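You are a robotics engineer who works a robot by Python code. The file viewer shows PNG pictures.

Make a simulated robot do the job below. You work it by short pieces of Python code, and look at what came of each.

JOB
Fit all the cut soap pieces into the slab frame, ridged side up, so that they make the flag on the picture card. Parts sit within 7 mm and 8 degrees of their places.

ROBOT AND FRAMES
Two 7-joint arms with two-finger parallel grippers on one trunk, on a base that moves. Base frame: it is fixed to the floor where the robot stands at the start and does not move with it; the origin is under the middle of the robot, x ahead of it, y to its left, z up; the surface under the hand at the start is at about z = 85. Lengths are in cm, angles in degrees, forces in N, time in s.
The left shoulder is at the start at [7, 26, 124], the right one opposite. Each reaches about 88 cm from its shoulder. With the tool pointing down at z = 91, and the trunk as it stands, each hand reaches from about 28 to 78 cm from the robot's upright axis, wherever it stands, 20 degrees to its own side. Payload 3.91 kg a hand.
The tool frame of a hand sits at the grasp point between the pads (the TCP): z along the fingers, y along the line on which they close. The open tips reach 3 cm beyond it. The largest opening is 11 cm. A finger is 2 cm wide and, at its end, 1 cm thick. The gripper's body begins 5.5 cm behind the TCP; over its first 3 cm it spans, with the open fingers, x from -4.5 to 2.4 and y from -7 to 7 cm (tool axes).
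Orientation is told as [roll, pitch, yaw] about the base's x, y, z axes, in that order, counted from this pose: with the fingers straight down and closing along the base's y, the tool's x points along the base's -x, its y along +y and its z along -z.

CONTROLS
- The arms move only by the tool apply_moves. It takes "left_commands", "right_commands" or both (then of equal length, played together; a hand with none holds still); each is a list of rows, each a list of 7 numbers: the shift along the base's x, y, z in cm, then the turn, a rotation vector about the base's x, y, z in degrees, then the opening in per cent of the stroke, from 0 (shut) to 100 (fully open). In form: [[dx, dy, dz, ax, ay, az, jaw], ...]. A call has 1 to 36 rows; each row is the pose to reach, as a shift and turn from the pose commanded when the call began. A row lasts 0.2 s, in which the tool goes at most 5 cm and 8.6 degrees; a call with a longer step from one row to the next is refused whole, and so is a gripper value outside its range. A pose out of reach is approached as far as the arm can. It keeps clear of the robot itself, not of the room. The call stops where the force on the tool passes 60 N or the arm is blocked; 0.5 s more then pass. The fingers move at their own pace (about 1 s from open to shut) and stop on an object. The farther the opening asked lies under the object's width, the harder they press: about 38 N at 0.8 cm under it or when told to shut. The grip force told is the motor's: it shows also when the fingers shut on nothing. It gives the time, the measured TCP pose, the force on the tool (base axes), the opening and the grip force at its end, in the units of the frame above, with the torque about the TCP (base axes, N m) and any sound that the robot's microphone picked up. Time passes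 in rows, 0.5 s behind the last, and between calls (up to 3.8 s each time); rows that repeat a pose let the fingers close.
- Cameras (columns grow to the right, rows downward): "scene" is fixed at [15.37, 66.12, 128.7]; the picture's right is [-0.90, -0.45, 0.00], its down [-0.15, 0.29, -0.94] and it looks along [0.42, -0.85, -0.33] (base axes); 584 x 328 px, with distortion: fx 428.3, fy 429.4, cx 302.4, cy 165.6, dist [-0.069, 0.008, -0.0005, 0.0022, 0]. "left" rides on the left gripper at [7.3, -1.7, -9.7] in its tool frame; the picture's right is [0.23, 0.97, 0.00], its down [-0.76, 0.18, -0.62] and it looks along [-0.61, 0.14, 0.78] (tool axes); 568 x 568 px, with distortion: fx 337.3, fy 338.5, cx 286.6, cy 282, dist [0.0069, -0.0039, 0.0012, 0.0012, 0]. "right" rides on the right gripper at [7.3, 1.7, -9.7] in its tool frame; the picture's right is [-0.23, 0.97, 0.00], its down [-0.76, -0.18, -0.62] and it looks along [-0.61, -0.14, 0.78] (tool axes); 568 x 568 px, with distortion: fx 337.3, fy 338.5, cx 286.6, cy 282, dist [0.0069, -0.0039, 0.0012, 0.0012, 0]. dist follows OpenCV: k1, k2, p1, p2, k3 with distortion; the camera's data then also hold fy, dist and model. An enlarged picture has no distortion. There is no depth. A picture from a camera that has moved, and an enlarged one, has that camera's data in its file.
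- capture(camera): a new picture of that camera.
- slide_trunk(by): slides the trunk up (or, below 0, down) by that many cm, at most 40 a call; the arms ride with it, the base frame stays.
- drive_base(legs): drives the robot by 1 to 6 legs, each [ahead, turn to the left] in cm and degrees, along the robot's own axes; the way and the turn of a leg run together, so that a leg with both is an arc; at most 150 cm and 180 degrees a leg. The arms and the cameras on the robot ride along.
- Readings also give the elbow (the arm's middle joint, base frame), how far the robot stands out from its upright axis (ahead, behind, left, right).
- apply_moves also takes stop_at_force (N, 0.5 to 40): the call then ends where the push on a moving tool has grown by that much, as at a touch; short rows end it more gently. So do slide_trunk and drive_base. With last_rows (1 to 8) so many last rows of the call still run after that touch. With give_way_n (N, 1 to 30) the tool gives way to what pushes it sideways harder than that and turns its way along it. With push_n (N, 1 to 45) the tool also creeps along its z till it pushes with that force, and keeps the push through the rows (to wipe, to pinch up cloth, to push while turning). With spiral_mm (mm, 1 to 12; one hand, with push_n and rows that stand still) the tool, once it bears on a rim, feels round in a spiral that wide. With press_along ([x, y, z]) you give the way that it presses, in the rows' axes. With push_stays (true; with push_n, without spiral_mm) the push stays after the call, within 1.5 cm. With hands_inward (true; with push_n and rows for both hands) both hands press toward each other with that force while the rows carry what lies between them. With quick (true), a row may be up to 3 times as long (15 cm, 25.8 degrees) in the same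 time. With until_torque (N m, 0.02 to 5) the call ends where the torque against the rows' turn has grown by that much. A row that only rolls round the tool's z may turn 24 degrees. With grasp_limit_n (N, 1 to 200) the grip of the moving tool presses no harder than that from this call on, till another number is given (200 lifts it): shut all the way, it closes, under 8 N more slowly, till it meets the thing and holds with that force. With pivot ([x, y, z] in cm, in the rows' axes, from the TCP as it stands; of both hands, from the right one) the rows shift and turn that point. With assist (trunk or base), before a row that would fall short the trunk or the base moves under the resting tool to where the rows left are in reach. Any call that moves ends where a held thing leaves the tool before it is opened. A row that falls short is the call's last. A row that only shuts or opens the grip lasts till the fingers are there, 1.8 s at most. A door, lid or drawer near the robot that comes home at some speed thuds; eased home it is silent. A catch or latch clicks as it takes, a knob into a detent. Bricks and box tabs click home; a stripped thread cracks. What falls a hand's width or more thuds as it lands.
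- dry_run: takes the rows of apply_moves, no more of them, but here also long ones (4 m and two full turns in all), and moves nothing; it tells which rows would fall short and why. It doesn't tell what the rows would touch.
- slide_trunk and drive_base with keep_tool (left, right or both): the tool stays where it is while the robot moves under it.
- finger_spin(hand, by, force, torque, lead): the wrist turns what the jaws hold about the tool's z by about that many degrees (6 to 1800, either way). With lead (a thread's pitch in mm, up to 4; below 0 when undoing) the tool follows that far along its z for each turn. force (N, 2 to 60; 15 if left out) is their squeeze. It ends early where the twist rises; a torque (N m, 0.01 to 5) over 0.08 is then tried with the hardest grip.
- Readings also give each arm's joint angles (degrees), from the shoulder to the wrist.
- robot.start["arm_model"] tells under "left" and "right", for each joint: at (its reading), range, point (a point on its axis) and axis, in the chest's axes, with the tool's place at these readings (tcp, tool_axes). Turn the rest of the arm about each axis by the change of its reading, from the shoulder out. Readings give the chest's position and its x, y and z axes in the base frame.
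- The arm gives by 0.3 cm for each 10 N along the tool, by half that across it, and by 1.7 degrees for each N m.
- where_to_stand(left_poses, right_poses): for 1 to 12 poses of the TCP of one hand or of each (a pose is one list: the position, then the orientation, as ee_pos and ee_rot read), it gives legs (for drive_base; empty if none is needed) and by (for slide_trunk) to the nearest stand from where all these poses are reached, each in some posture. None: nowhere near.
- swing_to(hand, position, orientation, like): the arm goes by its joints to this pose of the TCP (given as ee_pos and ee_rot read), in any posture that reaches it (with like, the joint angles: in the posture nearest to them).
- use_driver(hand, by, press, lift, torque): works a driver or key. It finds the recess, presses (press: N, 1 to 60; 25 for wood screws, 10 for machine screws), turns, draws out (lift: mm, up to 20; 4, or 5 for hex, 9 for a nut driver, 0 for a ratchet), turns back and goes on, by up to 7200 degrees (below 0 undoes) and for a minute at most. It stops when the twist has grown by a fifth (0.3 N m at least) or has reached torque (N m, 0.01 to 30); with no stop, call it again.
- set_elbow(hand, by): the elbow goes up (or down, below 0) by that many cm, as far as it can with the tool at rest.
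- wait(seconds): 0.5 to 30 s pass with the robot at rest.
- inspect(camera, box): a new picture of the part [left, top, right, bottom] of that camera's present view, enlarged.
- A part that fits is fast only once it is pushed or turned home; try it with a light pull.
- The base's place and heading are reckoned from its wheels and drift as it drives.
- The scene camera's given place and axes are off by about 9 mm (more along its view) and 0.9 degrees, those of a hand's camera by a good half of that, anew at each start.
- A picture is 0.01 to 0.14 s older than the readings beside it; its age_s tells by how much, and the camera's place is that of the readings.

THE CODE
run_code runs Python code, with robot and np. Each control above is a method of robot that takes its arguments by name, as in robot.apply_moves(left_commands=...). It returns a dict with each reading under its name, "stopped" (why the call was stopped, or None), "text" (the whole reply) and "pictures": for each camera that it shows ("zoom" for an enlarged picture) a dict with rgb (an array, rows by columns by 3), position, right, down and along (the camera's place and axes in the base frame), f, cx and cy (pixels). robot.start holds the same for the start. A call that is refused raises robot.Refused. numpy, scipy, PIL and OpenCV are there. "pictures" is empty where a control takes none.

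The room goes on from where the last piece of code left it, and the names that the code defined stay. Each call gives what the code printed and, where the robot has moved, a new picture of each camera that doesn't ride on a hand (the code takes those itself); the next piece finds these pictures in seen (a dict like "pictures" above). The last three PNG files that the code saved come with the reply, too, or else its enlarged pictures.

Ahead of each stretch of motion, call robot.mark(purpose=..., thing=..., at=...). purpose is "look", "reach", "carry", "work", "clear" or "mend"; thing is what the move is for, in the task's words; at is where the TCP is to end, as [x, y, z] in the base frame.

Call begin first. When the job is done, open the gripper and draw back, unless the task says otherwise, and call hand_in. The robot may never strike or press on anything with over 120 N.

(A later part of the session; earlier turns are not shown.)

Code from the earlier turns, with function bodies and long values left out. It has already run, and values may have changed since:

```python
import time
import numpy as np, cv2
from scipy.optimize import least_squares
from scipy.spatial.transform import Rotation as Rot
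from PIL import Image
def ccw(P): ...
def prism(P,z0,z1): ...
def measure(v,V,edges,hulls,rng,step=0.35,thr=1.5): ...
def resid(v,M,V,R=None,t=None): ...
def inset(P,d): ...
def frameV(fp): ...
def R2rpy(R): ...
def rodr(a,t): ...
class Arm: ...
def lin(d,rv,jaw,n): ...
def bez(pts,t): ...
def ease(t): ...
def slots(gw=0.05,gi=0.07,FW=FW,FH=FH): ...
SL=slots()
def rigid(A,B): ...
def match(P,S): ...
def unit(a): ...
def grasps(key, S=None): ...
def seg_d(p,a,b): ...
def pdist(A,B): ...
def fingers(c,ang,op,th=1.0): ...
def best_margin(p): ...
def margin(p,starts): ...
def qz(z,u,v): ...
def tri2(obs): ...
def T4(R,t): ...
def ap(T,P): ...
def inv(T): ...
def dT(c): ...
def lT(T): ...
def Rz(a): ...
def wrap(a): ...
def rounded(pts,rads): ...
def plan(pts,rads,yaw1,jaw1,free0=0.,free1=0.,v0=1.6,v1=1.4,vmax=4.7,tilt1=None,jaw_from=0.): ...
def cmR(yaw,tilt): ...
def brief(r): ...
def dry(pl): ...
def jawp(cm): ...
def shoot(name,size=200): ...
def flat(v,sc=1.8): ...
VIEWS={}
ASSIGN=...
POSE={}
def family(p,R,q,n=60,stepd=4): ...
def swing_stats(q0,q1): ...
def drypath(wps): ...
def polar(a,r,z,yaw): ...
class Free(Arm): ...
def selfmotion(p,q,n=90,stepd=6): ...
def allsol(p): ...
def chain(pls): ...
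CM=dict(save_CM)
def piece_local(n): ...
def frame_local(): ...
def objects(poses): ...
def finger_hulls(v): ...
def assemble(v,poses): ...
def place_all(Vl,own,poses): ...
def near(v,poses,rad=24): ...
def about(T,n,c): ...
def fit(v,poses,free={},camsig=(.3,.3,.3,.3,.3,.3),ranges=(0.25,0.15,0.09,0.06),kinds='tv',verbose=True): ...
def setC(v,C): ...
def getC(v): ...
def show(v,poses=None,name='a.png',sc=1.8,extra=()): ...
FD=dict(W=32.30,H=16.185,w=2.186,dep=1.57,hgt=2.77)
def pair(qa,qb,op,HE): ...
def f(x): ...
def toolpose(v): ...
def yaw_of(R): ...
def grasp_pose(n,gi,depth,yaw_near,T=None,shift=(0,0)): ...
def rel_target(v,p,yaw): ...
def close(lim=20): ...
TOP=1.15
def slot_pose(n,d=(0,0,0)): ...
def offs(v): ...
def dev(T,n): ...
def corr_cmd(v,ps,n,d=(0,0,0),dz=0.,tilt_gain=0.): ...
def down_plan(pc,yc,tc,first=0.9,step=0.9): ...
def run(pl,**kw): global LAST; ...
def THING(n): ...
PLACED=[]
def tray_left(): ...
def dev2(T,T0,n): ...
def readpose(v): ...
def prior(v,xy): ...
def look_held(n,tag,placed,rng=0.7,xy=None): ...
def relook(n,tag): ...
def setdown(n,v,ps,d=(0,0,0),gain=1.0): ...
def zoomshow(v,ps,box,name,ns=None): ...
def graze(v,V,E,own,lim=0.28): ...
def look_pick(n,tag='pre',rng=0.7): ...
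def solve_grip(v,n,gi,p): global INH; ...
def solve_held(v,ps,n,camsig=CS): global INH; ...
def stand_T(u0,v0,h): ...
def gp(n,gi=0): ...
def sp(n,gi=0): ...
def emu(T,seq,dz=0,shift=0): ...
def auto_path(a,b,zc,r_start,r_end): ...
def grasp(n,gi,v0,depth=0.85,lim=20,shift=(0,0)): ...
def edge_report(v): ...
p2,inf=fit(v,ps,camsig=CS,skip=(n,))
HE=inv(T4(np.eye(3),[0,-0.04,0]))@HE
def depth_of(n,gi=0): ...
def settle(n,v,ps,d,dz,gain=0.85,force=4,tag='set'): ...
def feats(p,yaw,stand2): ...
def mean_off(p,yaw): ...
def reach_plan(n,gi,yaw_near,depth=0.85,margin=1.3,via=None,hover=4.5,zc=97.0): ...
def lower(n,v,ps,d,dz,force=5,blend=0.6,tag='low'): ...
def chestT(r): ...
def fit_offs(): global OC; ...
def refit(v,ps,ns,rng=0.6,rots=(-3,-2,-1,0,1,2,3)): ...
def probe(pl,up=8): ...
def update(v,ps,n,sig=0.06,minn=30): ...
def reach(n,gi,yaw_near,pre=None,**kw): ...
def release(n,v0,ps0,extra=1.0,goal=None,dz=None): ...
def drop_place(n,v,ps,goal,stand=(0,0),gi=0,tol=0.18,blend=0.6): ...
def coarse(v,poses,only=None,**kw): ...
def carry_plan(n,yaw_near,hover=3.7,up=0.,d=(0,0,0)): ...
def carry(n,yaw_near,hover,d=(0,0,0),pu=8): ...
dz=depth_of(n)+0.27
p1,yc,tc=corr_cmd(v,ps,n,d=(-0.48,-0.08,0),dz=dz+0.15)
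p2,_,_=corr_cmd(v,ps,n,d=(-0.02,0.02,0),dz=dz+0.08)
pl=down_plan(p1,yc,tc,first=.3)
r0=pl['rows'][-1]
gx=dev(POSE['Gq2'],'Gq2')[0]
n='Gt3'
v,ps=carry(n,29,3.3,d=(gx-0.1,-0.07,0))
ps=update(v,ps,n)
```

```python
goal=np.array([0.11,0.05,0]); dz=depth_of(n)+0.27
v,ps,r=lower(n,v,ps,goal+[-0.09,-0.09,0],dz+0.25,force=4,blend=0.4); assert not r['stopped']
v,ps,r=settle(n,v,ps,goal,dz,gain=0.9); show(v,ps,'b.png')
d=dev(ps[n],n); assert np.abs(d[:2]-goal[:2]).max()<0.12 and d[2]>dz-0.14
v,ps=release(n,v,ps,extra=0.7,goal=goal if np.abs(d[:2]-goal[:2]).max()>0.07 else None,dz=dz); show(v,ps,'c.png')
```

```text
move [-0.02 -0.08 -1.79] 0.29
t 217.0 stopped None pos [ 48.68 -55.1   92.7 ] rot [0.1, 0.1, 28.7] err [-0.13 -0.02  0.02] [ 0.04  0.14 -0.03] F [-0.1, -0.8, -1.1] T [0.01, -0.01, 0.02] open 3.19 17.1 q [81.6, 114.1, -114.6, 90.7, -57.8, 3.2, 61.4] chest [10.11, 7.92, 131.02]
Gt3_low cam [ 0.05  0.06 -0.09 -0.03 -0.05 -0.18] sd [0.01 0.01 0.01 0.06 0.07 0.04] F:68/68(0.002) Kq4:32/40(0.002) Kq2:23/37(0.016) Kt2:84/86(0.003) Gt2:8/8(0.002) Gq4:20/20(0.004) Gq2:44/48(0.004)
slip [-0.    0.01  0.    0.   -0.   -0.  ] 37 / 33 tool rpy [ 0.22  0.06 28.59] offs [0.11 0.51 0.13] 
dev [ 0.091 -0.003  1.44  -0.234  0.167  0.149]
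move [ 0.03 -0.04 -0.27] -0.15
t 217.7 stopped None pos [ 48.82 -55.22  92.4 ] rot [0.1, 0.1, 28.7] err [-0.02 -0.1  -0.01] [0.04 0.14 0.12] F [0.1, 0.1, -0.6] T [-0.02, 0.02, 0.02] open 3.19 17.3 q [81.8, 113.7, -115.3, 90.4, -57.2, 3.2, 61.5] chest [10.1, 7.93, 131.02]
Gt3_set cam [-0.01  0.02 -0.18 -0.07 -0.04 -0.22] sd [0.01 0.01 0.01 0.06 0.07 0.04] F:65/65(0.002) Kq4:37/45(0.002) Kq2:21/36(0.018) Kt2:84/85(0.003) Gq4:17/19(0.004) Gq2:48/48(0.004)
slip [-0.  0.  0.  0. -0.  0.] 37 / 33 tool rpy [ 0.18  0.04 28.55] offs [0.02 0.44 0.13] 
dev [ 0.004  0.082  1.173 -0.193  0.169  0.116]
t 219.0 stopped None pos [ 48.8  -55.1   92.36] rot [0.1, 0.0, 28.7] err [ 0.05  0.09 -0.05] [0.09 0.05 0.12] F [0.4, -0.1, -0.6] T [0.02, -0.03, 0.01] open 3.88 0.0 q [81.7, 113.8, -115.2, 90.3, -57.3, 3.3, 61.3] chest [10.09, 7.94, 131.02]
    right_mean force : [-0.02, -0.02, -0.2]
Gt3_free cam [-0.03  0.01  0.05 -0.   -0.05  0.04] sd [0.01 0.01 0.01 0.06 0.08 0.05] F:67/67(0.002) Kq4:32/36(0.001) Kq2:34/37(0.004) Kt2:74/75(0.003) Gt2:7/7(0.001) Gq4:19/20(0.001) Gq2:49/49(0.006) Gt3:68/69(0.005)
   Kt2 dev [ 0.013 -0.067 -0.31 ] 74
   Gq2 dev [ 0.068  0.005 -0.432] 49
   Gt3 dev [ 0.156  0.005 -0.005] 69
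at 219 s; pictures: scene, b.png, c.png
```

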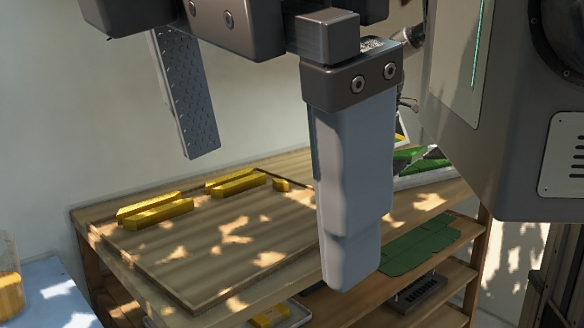

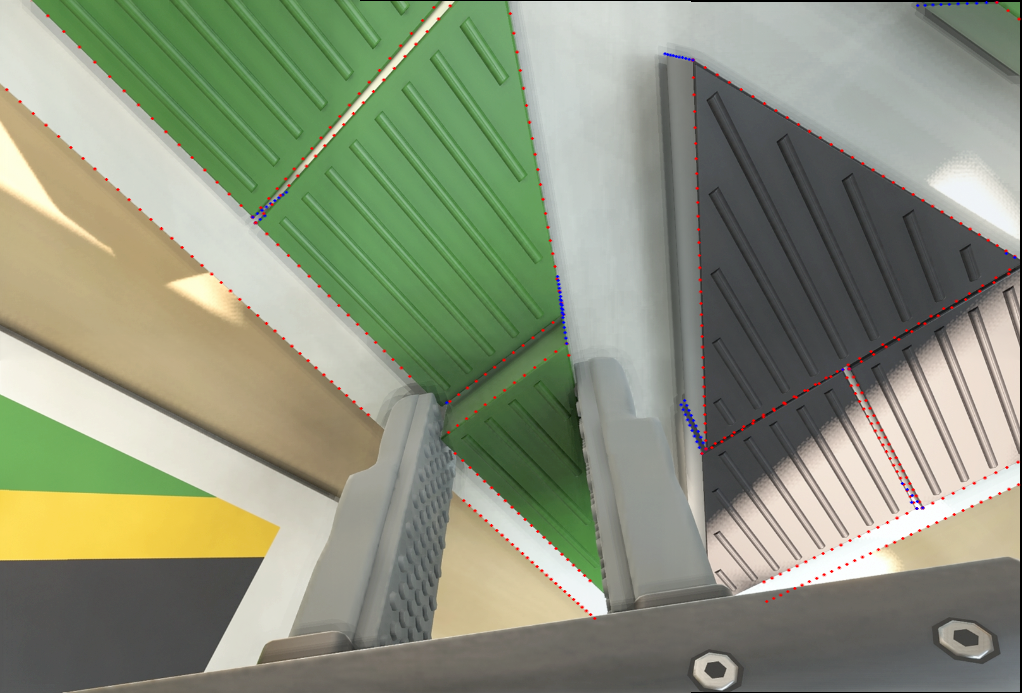

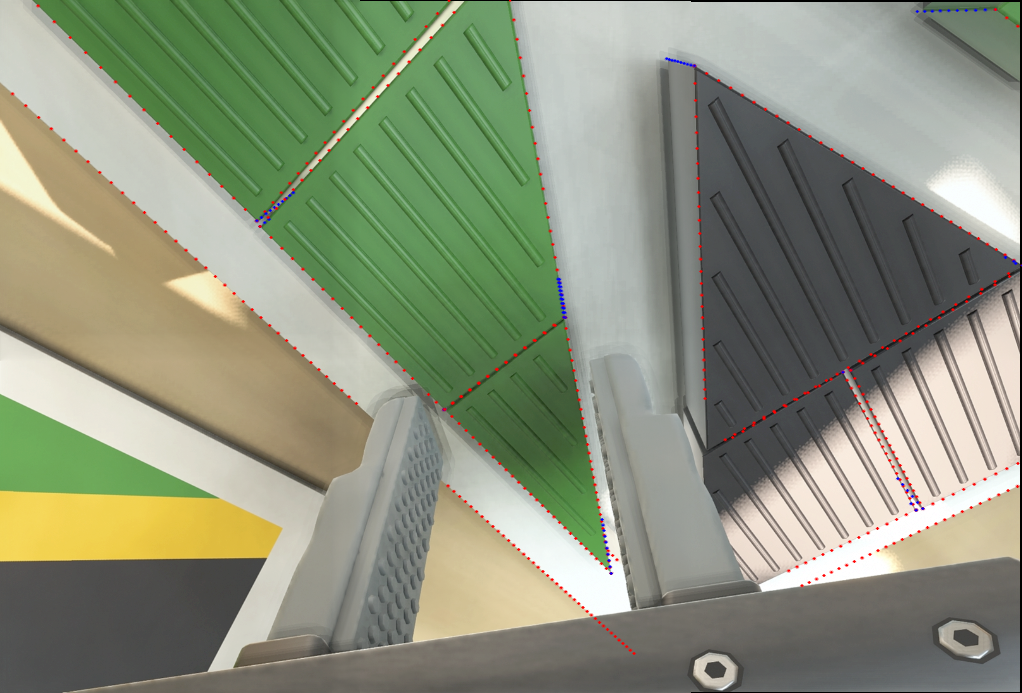

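```python
order=list(VIEWS)
SINCE={'Kq4':'Kt2_free','Kq2':'Kt2_free','Kt2':'Kt2_free','Kq3':'Kt1_free','Kq1':'Kt1_free','Kt1':'Kt1_free','Gt2':'Gt2_mend_x','Gq1':'Gt1_mend2_x','Gq3':'Gt1_mend2_x','Gt1':'Gt1_mend2_x','Gt4':'Gq2_low','Gq4':'Gq2_low','Gq2':'Gq2_free','Gt3':'Gt3_free'}
def bundle(SINCE,keys=None,iters=(0.1,0.06)):
    global TOP
    order=list(VIEWS); pcs=list(SINCE)
    keys=keys or [k for k in order[order.index('Kt2_free'):] if not k.endswith(('_pre','_grip')) and hasattr(VIEWS[k],'poses')]
    C0={k:prior(VIEWS[k],toolpose(VIEWS[k])[:3,3])@HE for k in keys}
    xc=[]
    for k in keys:
        piv=(C0[k]@inv(HE))[:3,3]; xc.append(np.r_[toolpose(VIEWS[k])[:3,3]-piv,Rot.from_matrix(getC(VIEWS[k])[:3,:3]@C0[k][:3,:3].T).as_rotvec(degrees=True)])
    x=np.r_[np.ravel(xc),np.ravel([dev(POSE[n_],n_)[[0,1,5]] for n_ in pcs]),0,0,0,0,0]; nk=len(keys)*6
    def unpack(x):
        Cs={}
        for i,k in enumerate(keys):
            y=x[6*i:6*i+6]; D=dT(y); piv=(C0[k]@inv(HE))[:3,3]; Cs[k]=T4(D[:3,:3],piv-D[:3,:3]@piv+y[:3])@C0[k]
        PP={n_:slot_pose(n_,x[nk+3*i:nk+3*i+3]) for i,n_ in enumerate(pcs)}
        ins,dW,dH,dw,dt=x[-5:]
        VV={n_:ap(PP[n_],prism(inset(ccw(SL[ASSIGN[n_]]),ins),-2.56,0))+[0,0,dt] for n_ in pcs}
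        VV['F']=ap(POSE['F'],frameV([0,0,0,FD['W']+dW,FD['H']+dH,FD['w']+dw,0,-FD['dep'],-FD['hgt']]))
        return Cs,PP,VV
    for rng in iters:
        Cs,PP,VV=unpack(x); data=[]
        for k in keys:
            w=VIEWS[k]; setC(w,Cs[k]); ps_=dict(w.poses); valid=['F']+[n_ for n_ in pcs if n_ in ps_ and order.index(k)>=order.index(SINCE[n_])]
            for n_ in valid[1:]: ps_[n_]=PP[n_]
            Vl,E,own,hs=assemble(w,ps_); V=place_all(Vl,own,ps_)
            E=[e for e in graze(w,V,[e for e in E if e[2] in 'tv' and own[e[0]] in valid],own) if e[2]!='g']
            M=measure(w,V,E,hs,rng,step=0.4,thr=2.0)
            data.append((k,M,own,V,valid,np.array([1 if E[int(j)][2]=='t' else .5 for j in M[:,9]])))
        def f(x):
            Cs,PP,VV=unpack(x); out=[(x[:nk].reshape(-1,6)/[1,1,.07,.1,.1,.3]).ravel(),x[-5:]/.05]
            for k,M,own,V,valid,wt in data:
                V=V.copy()
                for n_ in valid: V[own==n_]=VV[n_]
                r=resid(VIEWS[k],M,V,Cs[k][:3,:3],Cs[k][:3,3])/0.02; out.append(np.sign(r)*np.sqrt(np.log1p(r*r))*wt*0.5)
            return np.concatenate(out)
        o=least_squares(f,x,max_nfev=8); x=o.x
    Cs,PP,VV=unpack(x); sd=np.sqrt(np.diag(np.linalg.inv(o.jac.T@o.jac)))
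    print('inset,dW,dH,dw,dtop',x[-5:].round(3),'views',len(keys))
    for i,n_ in enumerate(pcs): print(n_,x[nk+3*i:nk+3*i+3].round(3),sd[nk+3*i:nk+3*i+3].round(3))
    for k in keys: setC(VIEWS[k],Cs[k])
    return PP,x[-5:]
t=time.time(); PP,gl=bundle(SINCE); print(time.time()-t)
def poly_in_frame(n_,T): return ap(inv(POSE['F'])@T,np.c_[ccw(SL[ASSIGN[n_]]),np.zeros(len(SL[ASSIGN[n_]]))])[:,:2]
def best_bar(n,PP,along=0.):
    k,sx,sy=ASSIGN[n]; u=np.array([2*sx,sy])/5**.5; nr=np.array([-u[1],u[0]]); others={m:poly_in_frame(m,T) for m,T in PP.items() if m!=n and m!='F' and m[0]!='Y'}
    def cl(z):
        P=poly_in_frame(n,slot_pose(n,np.r_[nr*z[0]+u*along,z[1]])); return {m:pdist(P,Q) for m,Q in others.items()}
    best=max(((min(cl((a,b)).values())-0.02*abs(b),a,b) for a in np.arange(-.16,.161,.01) for b in (-.4,-.2,0,.2,.4)))
    c=cl(best[1:]); print(n,'side %.2f turn %.1f'%best[1:],{m:round(d,2) for m,d in c.items() if d<0.35 })
    return np.r_[nr*best[1]+u*along,best[2]],u
for n_ in ('Y2','Y3','Y1','Y4'): best_bar(n_,PP)
```

```text
inset,dW,dH,dw,dtop [-0.008  0.112  0.039 -0.014 -0.011] views 32
Kq4 [0.    0.035 0.136] [0.013 0.005 0.088]
Kq2 [-0.046 -0.061 -0.025] [0.013 0.006 0.115]
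Kt2 [ 0.002 -0.082 -0.208] [0.01  0.005 0.041]
Kq3 [ 0.067 -0.034  0.118] [0.012 0.007 0.105]
Kq1 [ 0.067 -0.078 -0.061] [0.013 0.007 0.152]
Kt1 [ 0.118 -0.043  0.068] [0.009 0.005 0.067]
Gt2 [-0.187 -0.014 -0.152] [0.015 0.01  0.135]
Gq1 [0.125 0.017 0.171] [0.024 0.016 0.391]
Gq3 [ 0.075 -0.09   0.391] [0.016 0.018 0.305]
Gt1 [ 0.016 -0.089  0.196] [0.022 0.016 0.287]
Gt4 [ 0.063 -0.013 -0.086] [0.018 0.02  0.518]
Gq4 [ 0.125 -0.041  0.127] [0.015 0.008 0.236]
Gq2 [ 0.077  0.012 -0.358] [0.01  0.008 0.136]
Gt3 [ 0.148  0.006 -0.018] [0.021 0.014 0.284]
39.591028928756714
Y2 side -0.11 turn 0.2 {'Kq1': np.float64(0.15), 'Kt1': np.float64(0.13), 'Gt4': np.float64(0.15), 'Gq4': np.float64(0.13), 'Gq2': np.float64(0.25)}
Y3 side 0.03 turn -0.2 {'Kq3': np.float64(0.13), 'Kt1': np.float64(0.12), 'Gq1': np.float64(0.12), 'Gq3': np.float64(0.17), 'Gt1': np.float64(0.17)}
Y1 side -0.01 turn -0.2 {'Kq4': np.float64(0.14), 'Kt2': np.float64(0.24), 'Gq4': np.float64(0.24), 'Gq2': np.float64(0.14), 'Gt3': np.float64(0.15)}
Y4 side -0.03 turn -0.2 {'Kq2': np.float64(0.06), 'Kt2': np.float64(0.07), 'Gt2': np.float64(0.07), 'Gq1': np.float64(0.13), 'Gq3': np.float64(0.25)}
at 219 s; pictures: none, as the robot has not moved
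```

```python
POSE.update(PP); FD['W']+=gl[1]; FD['H']+=gl[2]; FD['w']+=gl[3]
ASSIGN['Y4']=('Y',1,1); ASSIGN['Y2']=('Y',-1,-1)
for k in ('Y4','Y2'): POSE[k]=POSE[k]@T4(Rz(180),[0,0,0])
def bar_goal(n,wall=0.05):
    PP={m:POSE[m] for m in PLACED}; g_,u=best_bar(n,PP)
    P=poly_in_frame(n,slot_pose(n,g_)); al=min((FD['W']/2-np.abs(P[:,0]).max()-wall)/abs(u[0]),(FD['H']/2-np.abs(P[:,1]).max()-wall)/abs(u[1]))
    g_[:2]+=u*al; print('goal',g_.round(3)); return g_,u
n='Y4'; goal,u=bar_goal(n)
v,ps=reach(n,0,74,depth=0.9,margin=1.0)
show(v,ps,'c.png')
v,ps=grasp(n,0,v,depth=0.9); show(v,ps,'b.png')
```

```text
Y4 side -0.11 turn 0.2 {'Gt4': np.float64(0.15), 'Kq1': np.float64(0.15), 'Kt1': np.float64(0.13), 'Gq4': np.float64(0.13), 'Gq2': np.float64(0.25)}
goal [ 0.084 -0.081  0.2  ]
t 222.2 stopped None pos [ 76.02 -18.82  94.84] rot [0.3, 0.2, 73.8] err [0.02 0.04 0.02] [-0.11  0.34 -0.17] F [1.0, -0.2, 0.2] T [-0.02, -0.02, 0.04] open 3.58 0.1 q [84.5, 59.6, -102.2, 83.3, -73.2, -0.6, 63.6] chest [10.07, 7.74, 131.27]
Y4_pre cam [-0.    0.    0.02 -0.04 -0.01 -0.08] sd [0.01 0.02 0.02 0.09 0.1  0.05] Y3:86/92(0.003) Y4:74/112(0.006) YD:5/7(0.020)
piece [-0.01 -0.    0.    0.    0.    0.1 ] 74 offs [-0.32  0.29  0.01] rpy [ 0.37  0.13 73.7 ]
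t 224.3 stopped None pos [ 75.8  -18.85  90.21] rot [0.2, -0.1, 74.2] err [-0.09  0.06 -0.06] [ 0.15  0.17 -0.15] F [0.5, -0.3, 0.5] T [0.04, -0.04, -0.01] open 2.55 17.6 q [78.7, 58.1, -102.5, 80.1, -67.1, -2.0, 61.2] chest [10.07, 7.76, 131.27]
    right_mean force : [0.11, -0.01, 0.09]
Y4_grip cam [ 0.01  0.01  0.02 -0.03 -0.01 -0.09] sd [0.02 0.01 0.03 0.09 0.1  0.08] Y3:69/69(0.002) Y4:36/55(0.002) YD:6/10(0.013)
moved [-0.08  0.02 -0.    0.    0.   -0.01] depth 0.94 in hand [[-6.74, 1.29, 2.09], [7.82, 1.32, 2.04], [8.47, 0.04, 2.03], [5.82, -1.29, 2.03], [-8.79, -1.32, 2.09]]
at 224 s; pictures: scene, c.png, b.png
```

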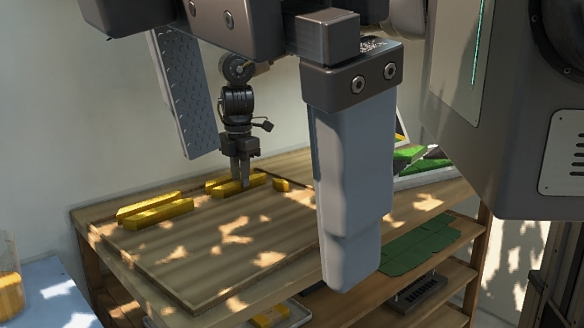

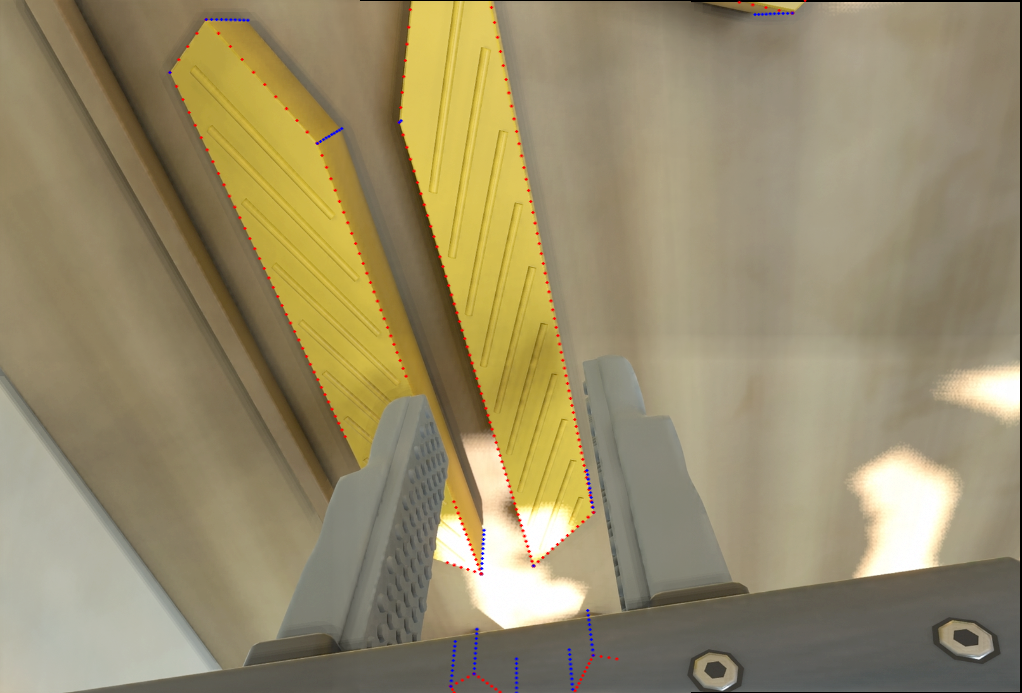

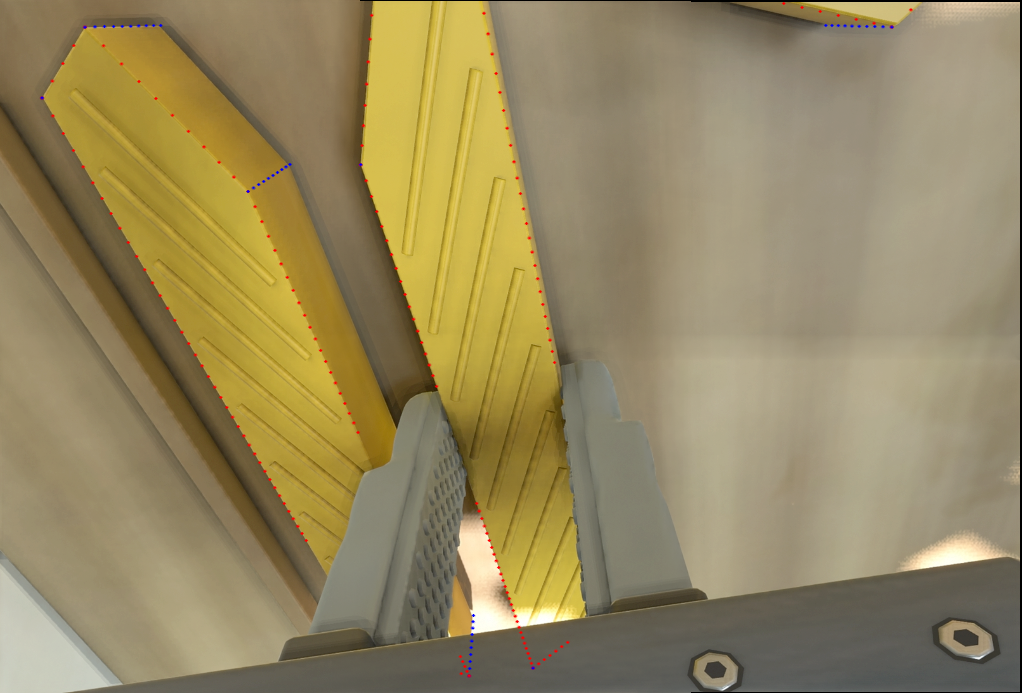

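```python
def bar_report(n,ps,goal,u):
    d=dev(ps[n],n); nr=np.array([-u[1],u[0]]); e=d[:2]-goal[:2]
    P=poly_in_frame(n,ps[n]); c={m:round(pdist(P,poly_in_frame(m,POSE[m])),2) for m in PLACED if m!=n}
    print('along %.2f side %.2f turn %.2f dz %.2f'%(e@u,e@nr,d[5]-goal[2],d[2]),{m:float(x) for m,x in c.items() if x<0.35},'walls',(FD['W']/2-np.abs(P[:,0]).max()).round(2),(FD['H']/2-np.abs(P[:,1]).max()).round(2))
    return e@u,e@nr,d[5]-goal[2],min(c.values())
v,ps=carry(n,82,3.3,d=goal-np.r_[u*0.25,0]); show(v,ps); bar_report(n,ps,goal,u)
```

```text
path up 0.7 19
t 228.6 stopped None pos [ 38.33 -65.51  94.34] rot [0.0, 0.2, 81.9] err [-0.04  0.06 -0.09] [-0.2   0.03 -0.1 ] F [0.5, -1.0, -1.2] T [0.0, -0.01, 0.02] open 2.55 17.4 q [78.3, 122.2, -118.5, 75.4, -53.7, 14.9, -12.1] chest [10.17, 7.92, 131.11]
Y4_hover cam [-0.08 -0.05  0.01 -0.02 -0.27 -0.02] sd [0.01 0.01 0.01 0.07 0.06 0.03] F:87/88(0.006) Kq3:30/56(0.003) Gt4:19/20(0.003) Kq1:59/60(0.008) Kt1:43/45(0.002) Gq3:20/25(0.008) Gt1:62/69(0.005) Gq4:6/6(0.010) Gq2:9/9(0.008)
slip [-0.01  0.01 -0.    0.    0.    0.01] 39 / 37 tool rpy [-2.000e-01  6.000e-02  8.194e+01] offs [0.17 0.55 0.15] 
dev [-0.168 -0.225  3.205  0.529 -0.039  0.14 ]
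along -0.29 side -0.02 turn -0.06 dz 3.21 {'Gt4': 0.17, 'Kq1': 0.13, 'Kt1': 0.12, 'Gq4': 0.15, 'Gq2': 0.25} walls 0.3 0.28
at 229 s; pictures: scene, a.png
```

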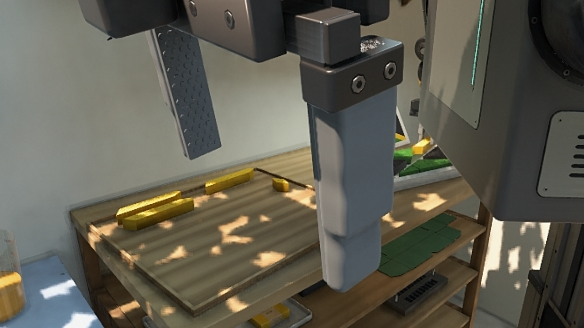

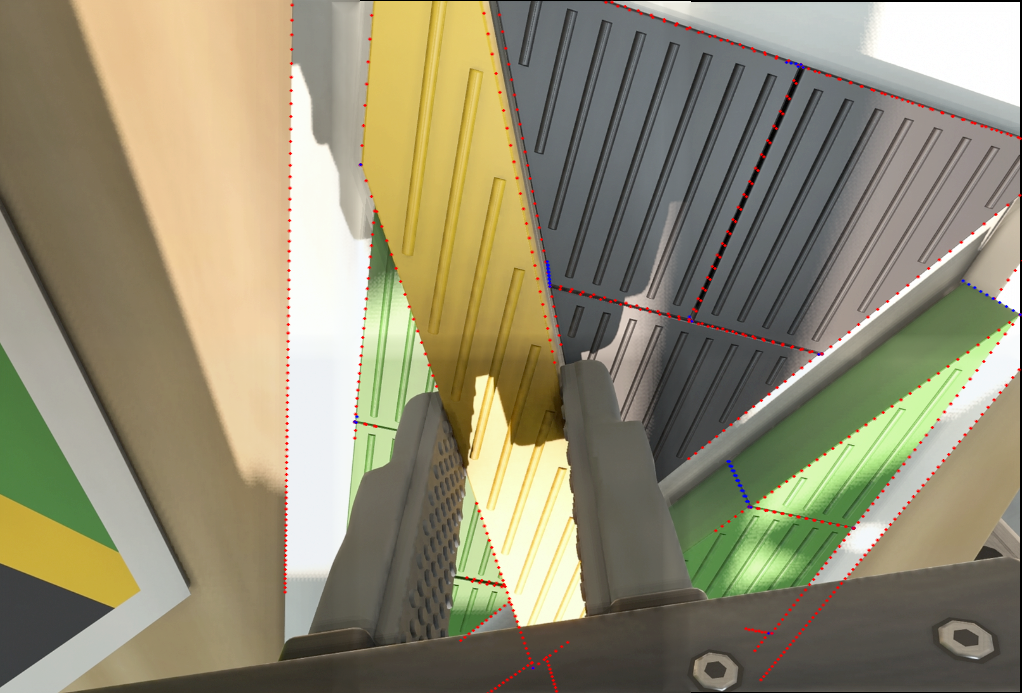

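```python
dz=depth_of(n)+0.27
v,ps,r=lower(n,v,ps,goal-np.r_[u*0.25,0],dz+0.2,force=4,blend=0.3); show(v,ps); bar_report(n,ps,goal,u); print(dz)
```

```text
move [-0.01 -0.02 -1.8 ] 0.06
t 229.8 stopped None pos [ 38.32 -65.62  92.64] rot [0.0, 0.2, 81.9] err [-0.04 -0.03  0.01] [-0.2   0.03 -0.16] F [-0.4, 0.1, -1.5] T [0.0, 0.01, 0.04] open 2.55 17.4 q [83.4, 121.7, -122.1, 72.9, -54.3, 13.6, -13.9] chest [10.17, 7.97, 131.19]
Y4_low cam [-0.01 -0.02  0.06 -0.01 -0.16 -0.06] sd [0.01 0.01 0.01 0.07 0.07 0.04] F:60/72(0.006) Kq3:23/49(0.029) Gt4:21/22(0.003) Kq1:59/61(0.006) Kt1:42/44(0.002) Gq3:18/18(0.003) Gt1:44/53(0.007)
slip [-0.    0.02 -0.    0.    0.    0.04] 36 / 37 tool rpy [-4.000e-02  8.000e-02  8.191e+01] offs [0.12 0.62 0.08] 
dev [-0.11  -0.147  1.482  0.393 -0.123  0.11 ]
along -0.20 side 0.03 turn -0.09 dz 1.48 {'Gt4': 0.13, 'Kq1': 0.18, 'Kt1': 0.16, 'Gq4': 0.1, 'Gq2': 0.2} walls 0.24 0.2
1.217935622488966
at 230 s; pictures: scene, a.png
```

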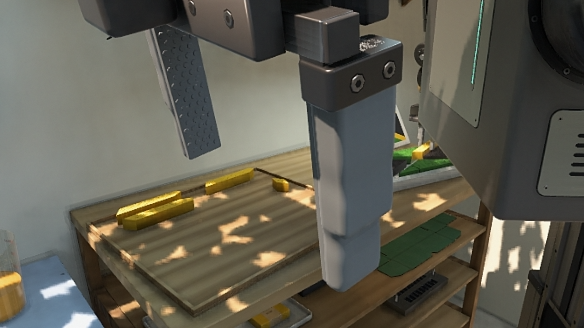

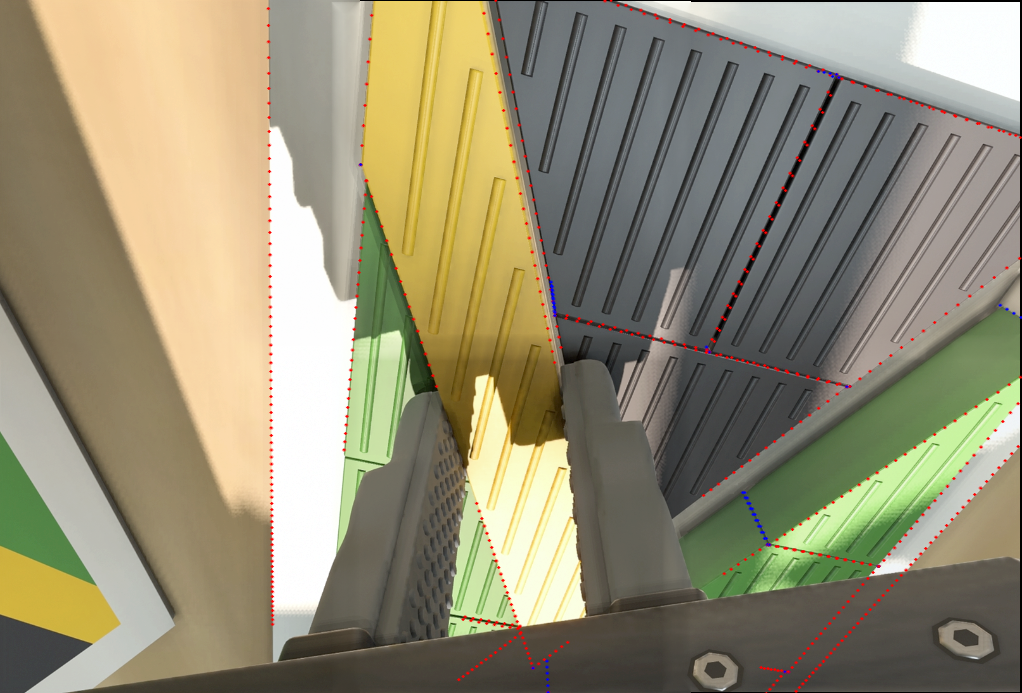

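```python
import inspect as _i
v,ps=release(n,v,ps,extra=0.7,goal=goal,dz=dz)
bar_report(n,ps,goal,u)
show(v,ps,'a.png')
```

```text
t 231.0 stopped None pos [ 38.27 -65.79  92.29] rot [0.3, -0.1, 81.9] err [-0.04 -0.   -0.08] [ 0.14  0.28 -0.16] F [0.8, -0.1, -0.5] T [0.01, 0.03, -0.01] open 3.25 0.1 q [83.8, 121.0, -123.2, 71.6, -54.0, 14.5, -14.3] chest [10.15, 7.95, 131.19]
    right_mean force : [0.54, -0.02, 0.3]
Y4_free cam [ 0.    0.   -0.04  0.13  0.04  0.02] sd [0.01 0.01 0.01 0.07 0.07 0.05] F:60/60(0.004) Kq3:41/49(0.006) Gt4:46/49(0.007) Kq1:62/66(0.007) Kt1:40/49(0.005) Gq3:11/12(0.004) Gt1:40/49(0.006) Gq4:16/16(0.003) Y4:51/90(0.021)
   Kq3 dev [ 0.052 -0.027  0.198] 49
   Gt4 dev [ 0.107  0.001 -0.16 ] 49
   Kq1 dev [ 0.081 -0.081  0.071] 63
   Kt1 dev [ 0.083 -0.074  0.282] 40
   Gt1 dev [ 0.018 -0.044  0.387] 43
   Y4 dev [ 0.105 -0.01  -1.025] 61
along 0.05 side 0.05 turn -1.23 dz 0.00 {'Gt4': 0.08, 'Kq1': 0.06, 'Kt1': 0.16, 'Gq4': -0.1, 'Gq2': 0.09} walls -0.05 0.16
at 231 s; pictures: scene, a.png
```

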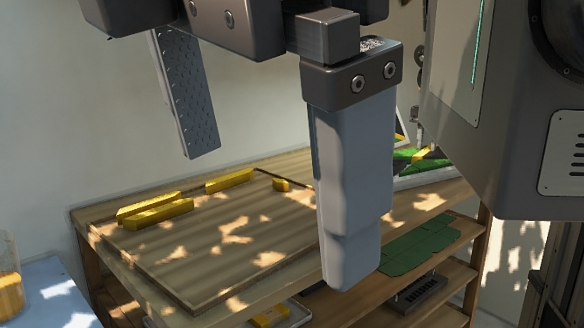

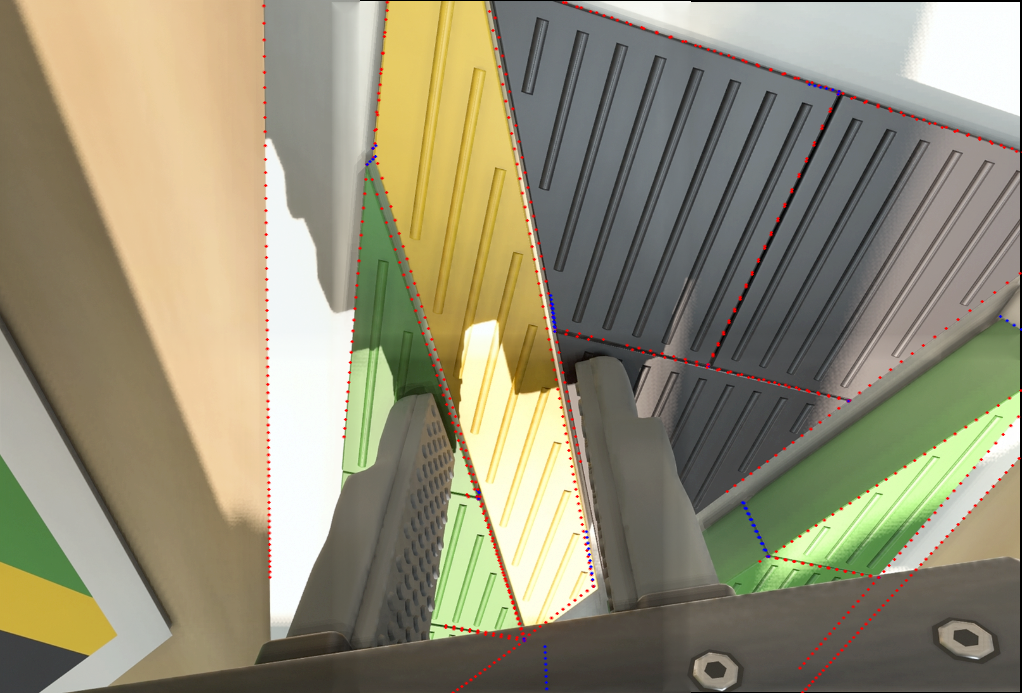

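```python
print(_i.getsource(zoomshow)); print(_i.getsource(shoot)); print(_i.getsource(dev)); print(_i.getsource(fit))
ps2=dict(ps)
fr={n:(.3,.3,1.0,8,8,3)}
ps2,inf=fit(v,ps2,free=fr,camsig=(.01,.01,.01,.02,.02,.02),ranges=(.3,.2,.1,.07,.05))
print(dev(ps2[n],n).round(3),inf[n])
show(v,ps2,'a.png')
```

```text
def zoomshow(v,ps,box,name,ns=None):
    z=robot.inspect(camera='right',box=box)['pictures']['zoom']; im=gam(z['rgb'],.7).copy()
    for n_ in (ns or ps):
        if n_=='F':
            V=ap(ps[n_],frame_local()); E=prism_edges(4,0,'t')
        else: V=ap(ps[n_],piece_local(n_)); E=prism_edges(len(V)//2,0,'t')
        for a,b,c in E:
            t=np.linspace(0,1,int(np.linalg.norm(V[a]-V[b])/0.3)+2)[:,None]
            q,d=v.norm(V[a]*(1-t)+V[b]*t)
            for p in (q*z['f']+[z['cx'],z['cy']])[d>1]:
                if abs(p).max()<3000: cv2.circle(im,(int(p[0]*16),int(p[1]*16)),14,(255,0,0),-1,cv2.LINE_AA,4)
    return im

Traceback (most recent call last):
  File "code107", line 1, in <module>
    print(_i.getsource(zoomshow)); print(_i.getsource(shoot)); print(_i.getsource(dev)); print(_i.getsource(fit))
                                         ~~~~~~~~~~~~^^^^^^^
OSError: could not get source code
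at 231 s; pictures: none, as the robot has not moved
```

```python
ps2=dict(ps)
fr={n:(.3,.3,1.0,8,8,3)}
ps2,inf=fit(v,ps2,free=fr,camsig=(.01,.01,.01,.02,.02,.02),ranges=(.3,.2,.1,.07,.05))
print(dev(ps2[n],n).round(3),inf[n])
show(v,ps2,'a.png')
from PIL import Image
z=robot.capture(camera='right')['pictures']['right']
Image.fromarray(z['rgb']).resize((1136,1136),Image.LANCZOS).save('b.png')
```

```text
Y4_free cam [ 0. -0. -0.  0.  0.  0.] sd [0.   0.   0.   0.02 0.02 0.02] F:60/60(0.004) Kq3:41/49(0.007) Gt4:46/50(0.007) Kq1:64/66(0.006) Kt1:40/49(0.005) Gq3:11/12(0.004) Gt1:40/49(0.005) Gq4:17/18(0.004) Y4:50/50(0.002)
[ 0.079 -0.095  0.09  -0.392 -0.574 -0.388] (array([-0.05514591,  0.07038213,  0.09001134, -0.24096207,  0.65207284,
        0.63692994]), array([0.13816078, 0.07867034, 0.50787842, 3.57686779, 6.0337486 ,
       0.89310569]), 50)
at 231 s; pictures: a.png, b.png
```

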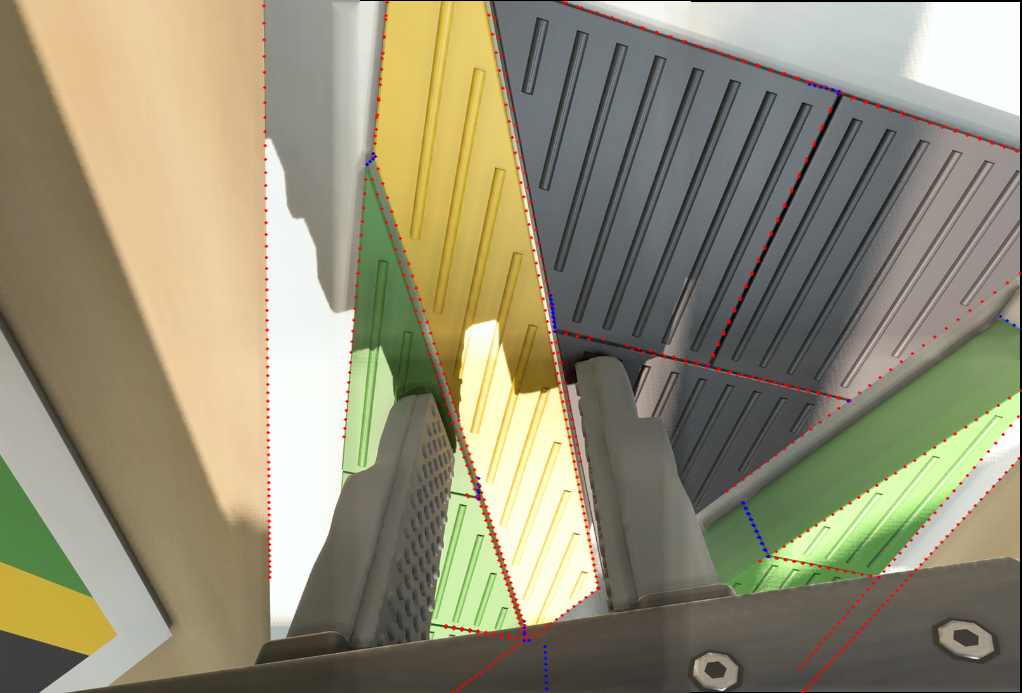

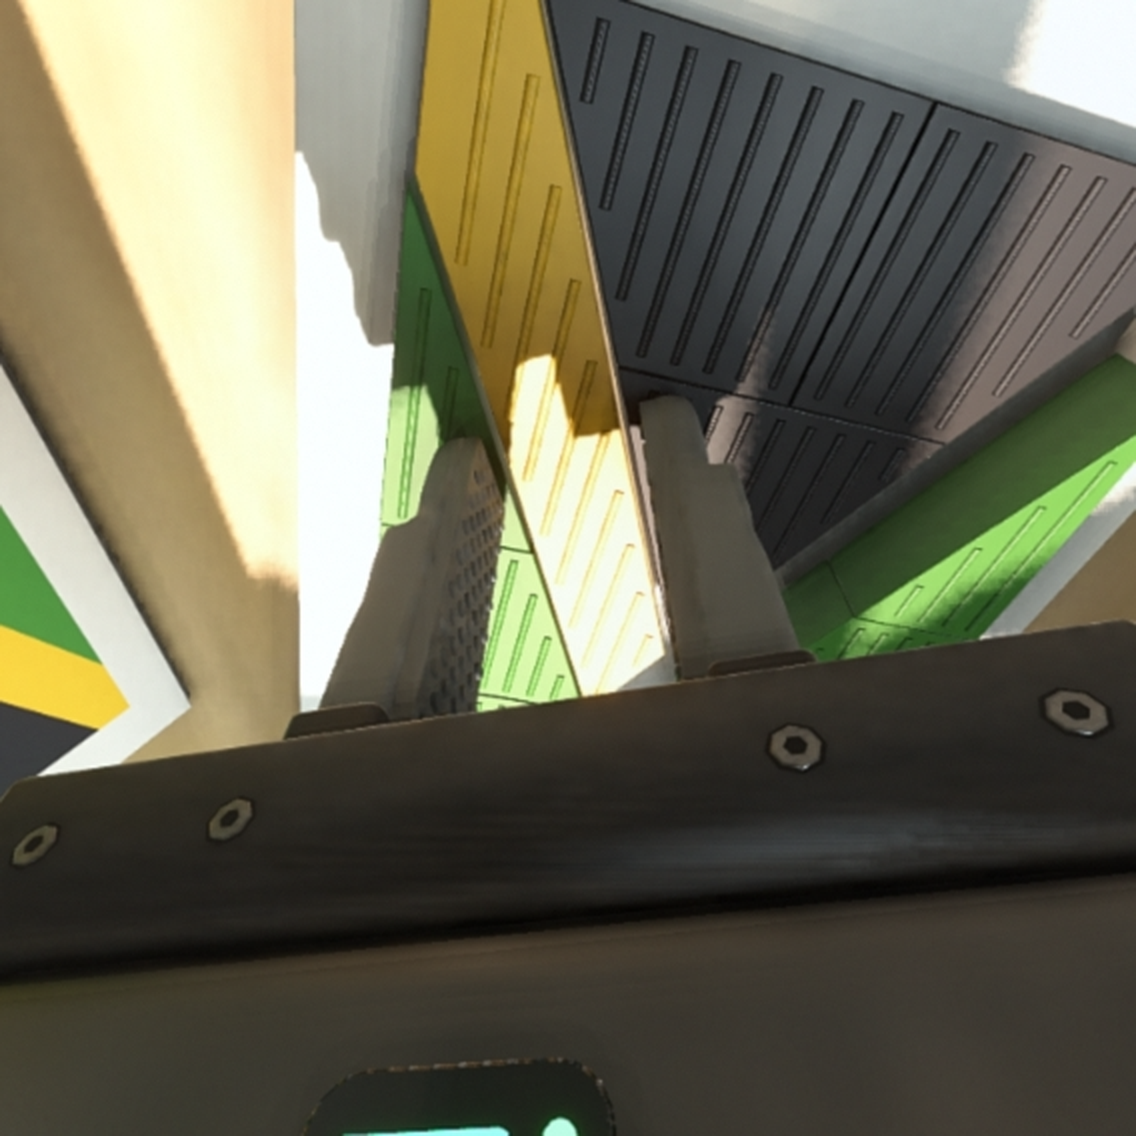

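```python
d=dev(ps2[n],n); ps3=dict(ps2); ps3[n]=slot_pose(n,(d[0],d[1],d[5]))
ps3,inf=fit(v,ps3,free={n:(.1,.1,0.01,0,0,1)},camsig=(.01,.01,.01,.02,.02,.02),ranges=(.07,.05))
print(dev(ps3[n],n).round(3),inf[n]); bar_report(n,ps3,goal,u)
a=zoomshow(v,ps3,[170,0,330,160],'a'); b=zoomshow(v,ps3,[220,200,380,360],'b')
Image.fromarray(a).save('a.png'); Image.fromarray(b).save('b.png')
```

```text
Y4_free cam [ 0. -0. -0.  0.  0. -0.] sd [0.   0.   0.   0.02 0.02 0.02] F:60/60(0.003) Kq3:41/49(0.007) Gt4:46/50(0.007) Kq1:64/66(0.006) Kt1:40/49(0.005) Gq3:11/12(0.004) Gt1:40/49(0.006) Gq4:17/18(0.004) Y4:52/58(0.003)
[ 0.052 -0.087  0.001  0.     0.    -0.291] (array([0.02174153, 0.01705059, 0.00126087, 0.        , 0.        ,
       0.09710153]), array([0.00811827, 0.02679303, 0.00988265, 0.        , 0.        ,
       0.06330657]), 55)
along -0.03 side 0.01 turn -0.49 dz 0.00 {'Gt4': 0.16, 'Kq1': 0.12, 'Kt1': 0.14, 'Gq4': 0.06, 'Gq2': 0.16} walls 0.05 0.18
at 231 s; pictures: a.png, b.png
```

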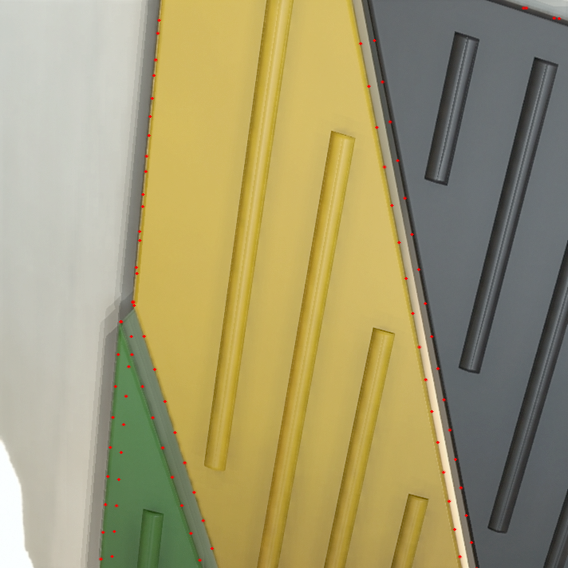

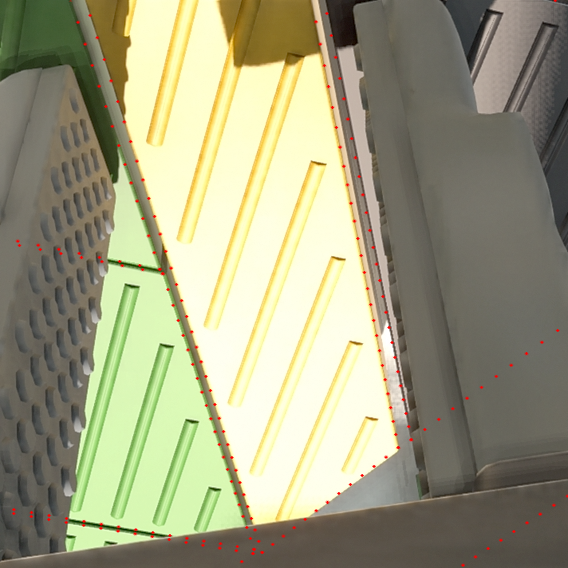

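```python
POSE['Y4']=ps3['Y4']
print(PLACED, ASSIGN['Y3'])
n='Y3'; goal,u=bar_goal(n)
v,ps=reach(n,0,74,depth=0.9,margin=1.0)
show(v,ps,'a.png')
```

```text
['Kq4', 'Kq3', 'Gt4', 'Kq2', 'Kq1', 'Kt2', 'Gt2', 'Kt1', 'Gq1', 'Gq3', 'Gt1', 'Gq4', 'Gq2', 'Gt3', 'Y4'] ('Y', 1, -1)
Y3 side 0.03 turn 0.0 {'Kq3': np.float64(0.12), 'Kt1': np.float64(0.08), 'Gq1': np.float64(0.09), 'Gq3': np.float64(0.16), 'Gt1': np.float64(0.13)}
goal [ 0.076 -0.004  0.   ]
t 234.9 stopped None pos [ 80.4  -20.    94.79] rot [-0.1, 0.1, 74.1] err [ 0.01  0.16 -0.03] [-0.12 -0.07  0.05] F [1.1, -0.3, -0.2] T [0.02, 0.02, 0.0] open 3.64 0.1 q [87.4, 54.5, -109.4, 69.5, -69.3, 5.8, 55.6] chest [10.11, 7.99, 131.51]
Y3_pre cam [ 0.01  0.01  0.03  0.   -0.   -0.01] sd [0.1  0.1  0.05 0.1  0.1  0.29] Y3:78/111(0.005)
piece [-0.   -0.    0.    0.    0.    0.06] 81 offs [-0.32  0.25  0.06] rpy [-1.000e-02 -0.000e+00  7.419e+01]
at 235 s; pictures: scene, a.png
```

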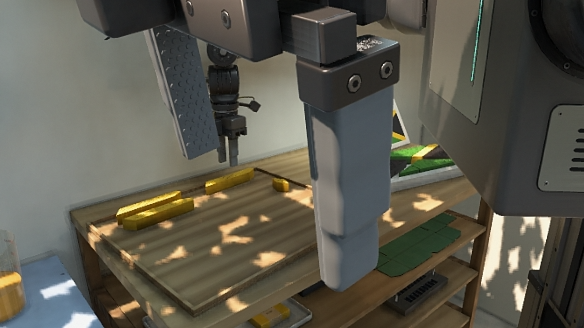

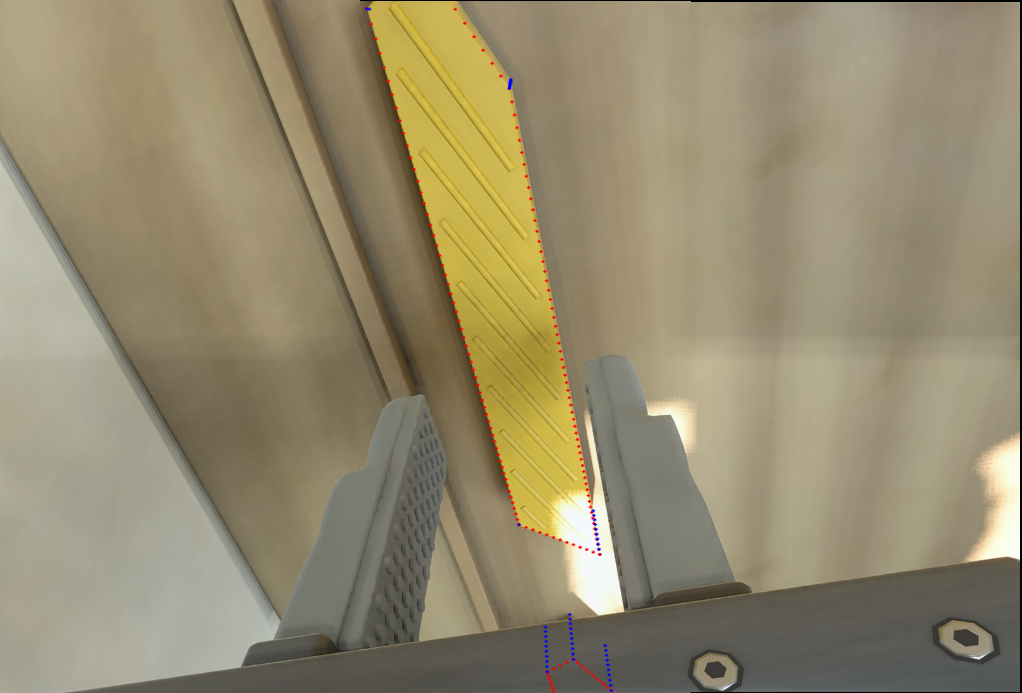

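```python
v,ps=grasp(n,0,v,depth=0.9)
show(v,ps,'a.png')
v,ps=carry(n,29,3.3,d=goal-np.r_[u*0.25,0])
bar_report(n,ps,goal,u)
show(v,ps,'b.png')
```

```text
t 237.2 stopped None pos [ 80.26 -20.3   90.35] rot [-0.2, 0.1, 74.1] err [-0.07 -0.03  0.03] [-0.15 -0.16  0.13] F [0.0, 0.1, 0.1] T [0.01, 0.03, 0.03] open 2.54 18.5 q [81.4, 52.6, -109.2, 65.1, -64.1, 5.8, 54.0] chest [10.12, 7.99, 131.51]
    right_mean force : [0.0, -0.08, -0.08]
Traceback (most recent call last):
  File "code111", line 1, in <module>
    v,ps=grasp(n,0,v,depth=0.9)
         ~~~~~^^^^^^^^^^^^^^^^^
  File "code62", line 32, in grasp
    v=shoot(n+'_grip'); ps=solve_grip(v,n,gi,p)
                           ~~~~~~~~~~^^^^^^^^^^
  File "code53", line 27, in solve_grip
    D,sc=coarse(v,ps,only=[k for k in ps if k!=n],rng=0.3)
         ~~~~~~^^^^^^^^^^^^^^^^^^^^^^^^^^^^^^^^^^^^^^^^^^^
  File "code96", line 5, in coarse
    return _coarse(v,poses,only=only,**kw)
TypeError: ufunc 'bitwise_or' not supported for the input types, and the inputs could not be safely coerced to any supported types according to the casting rule ''safe''
at 237 s; pictures: scene, 985_zoom.png, 986_zoom.png, 987_zoom.png
```

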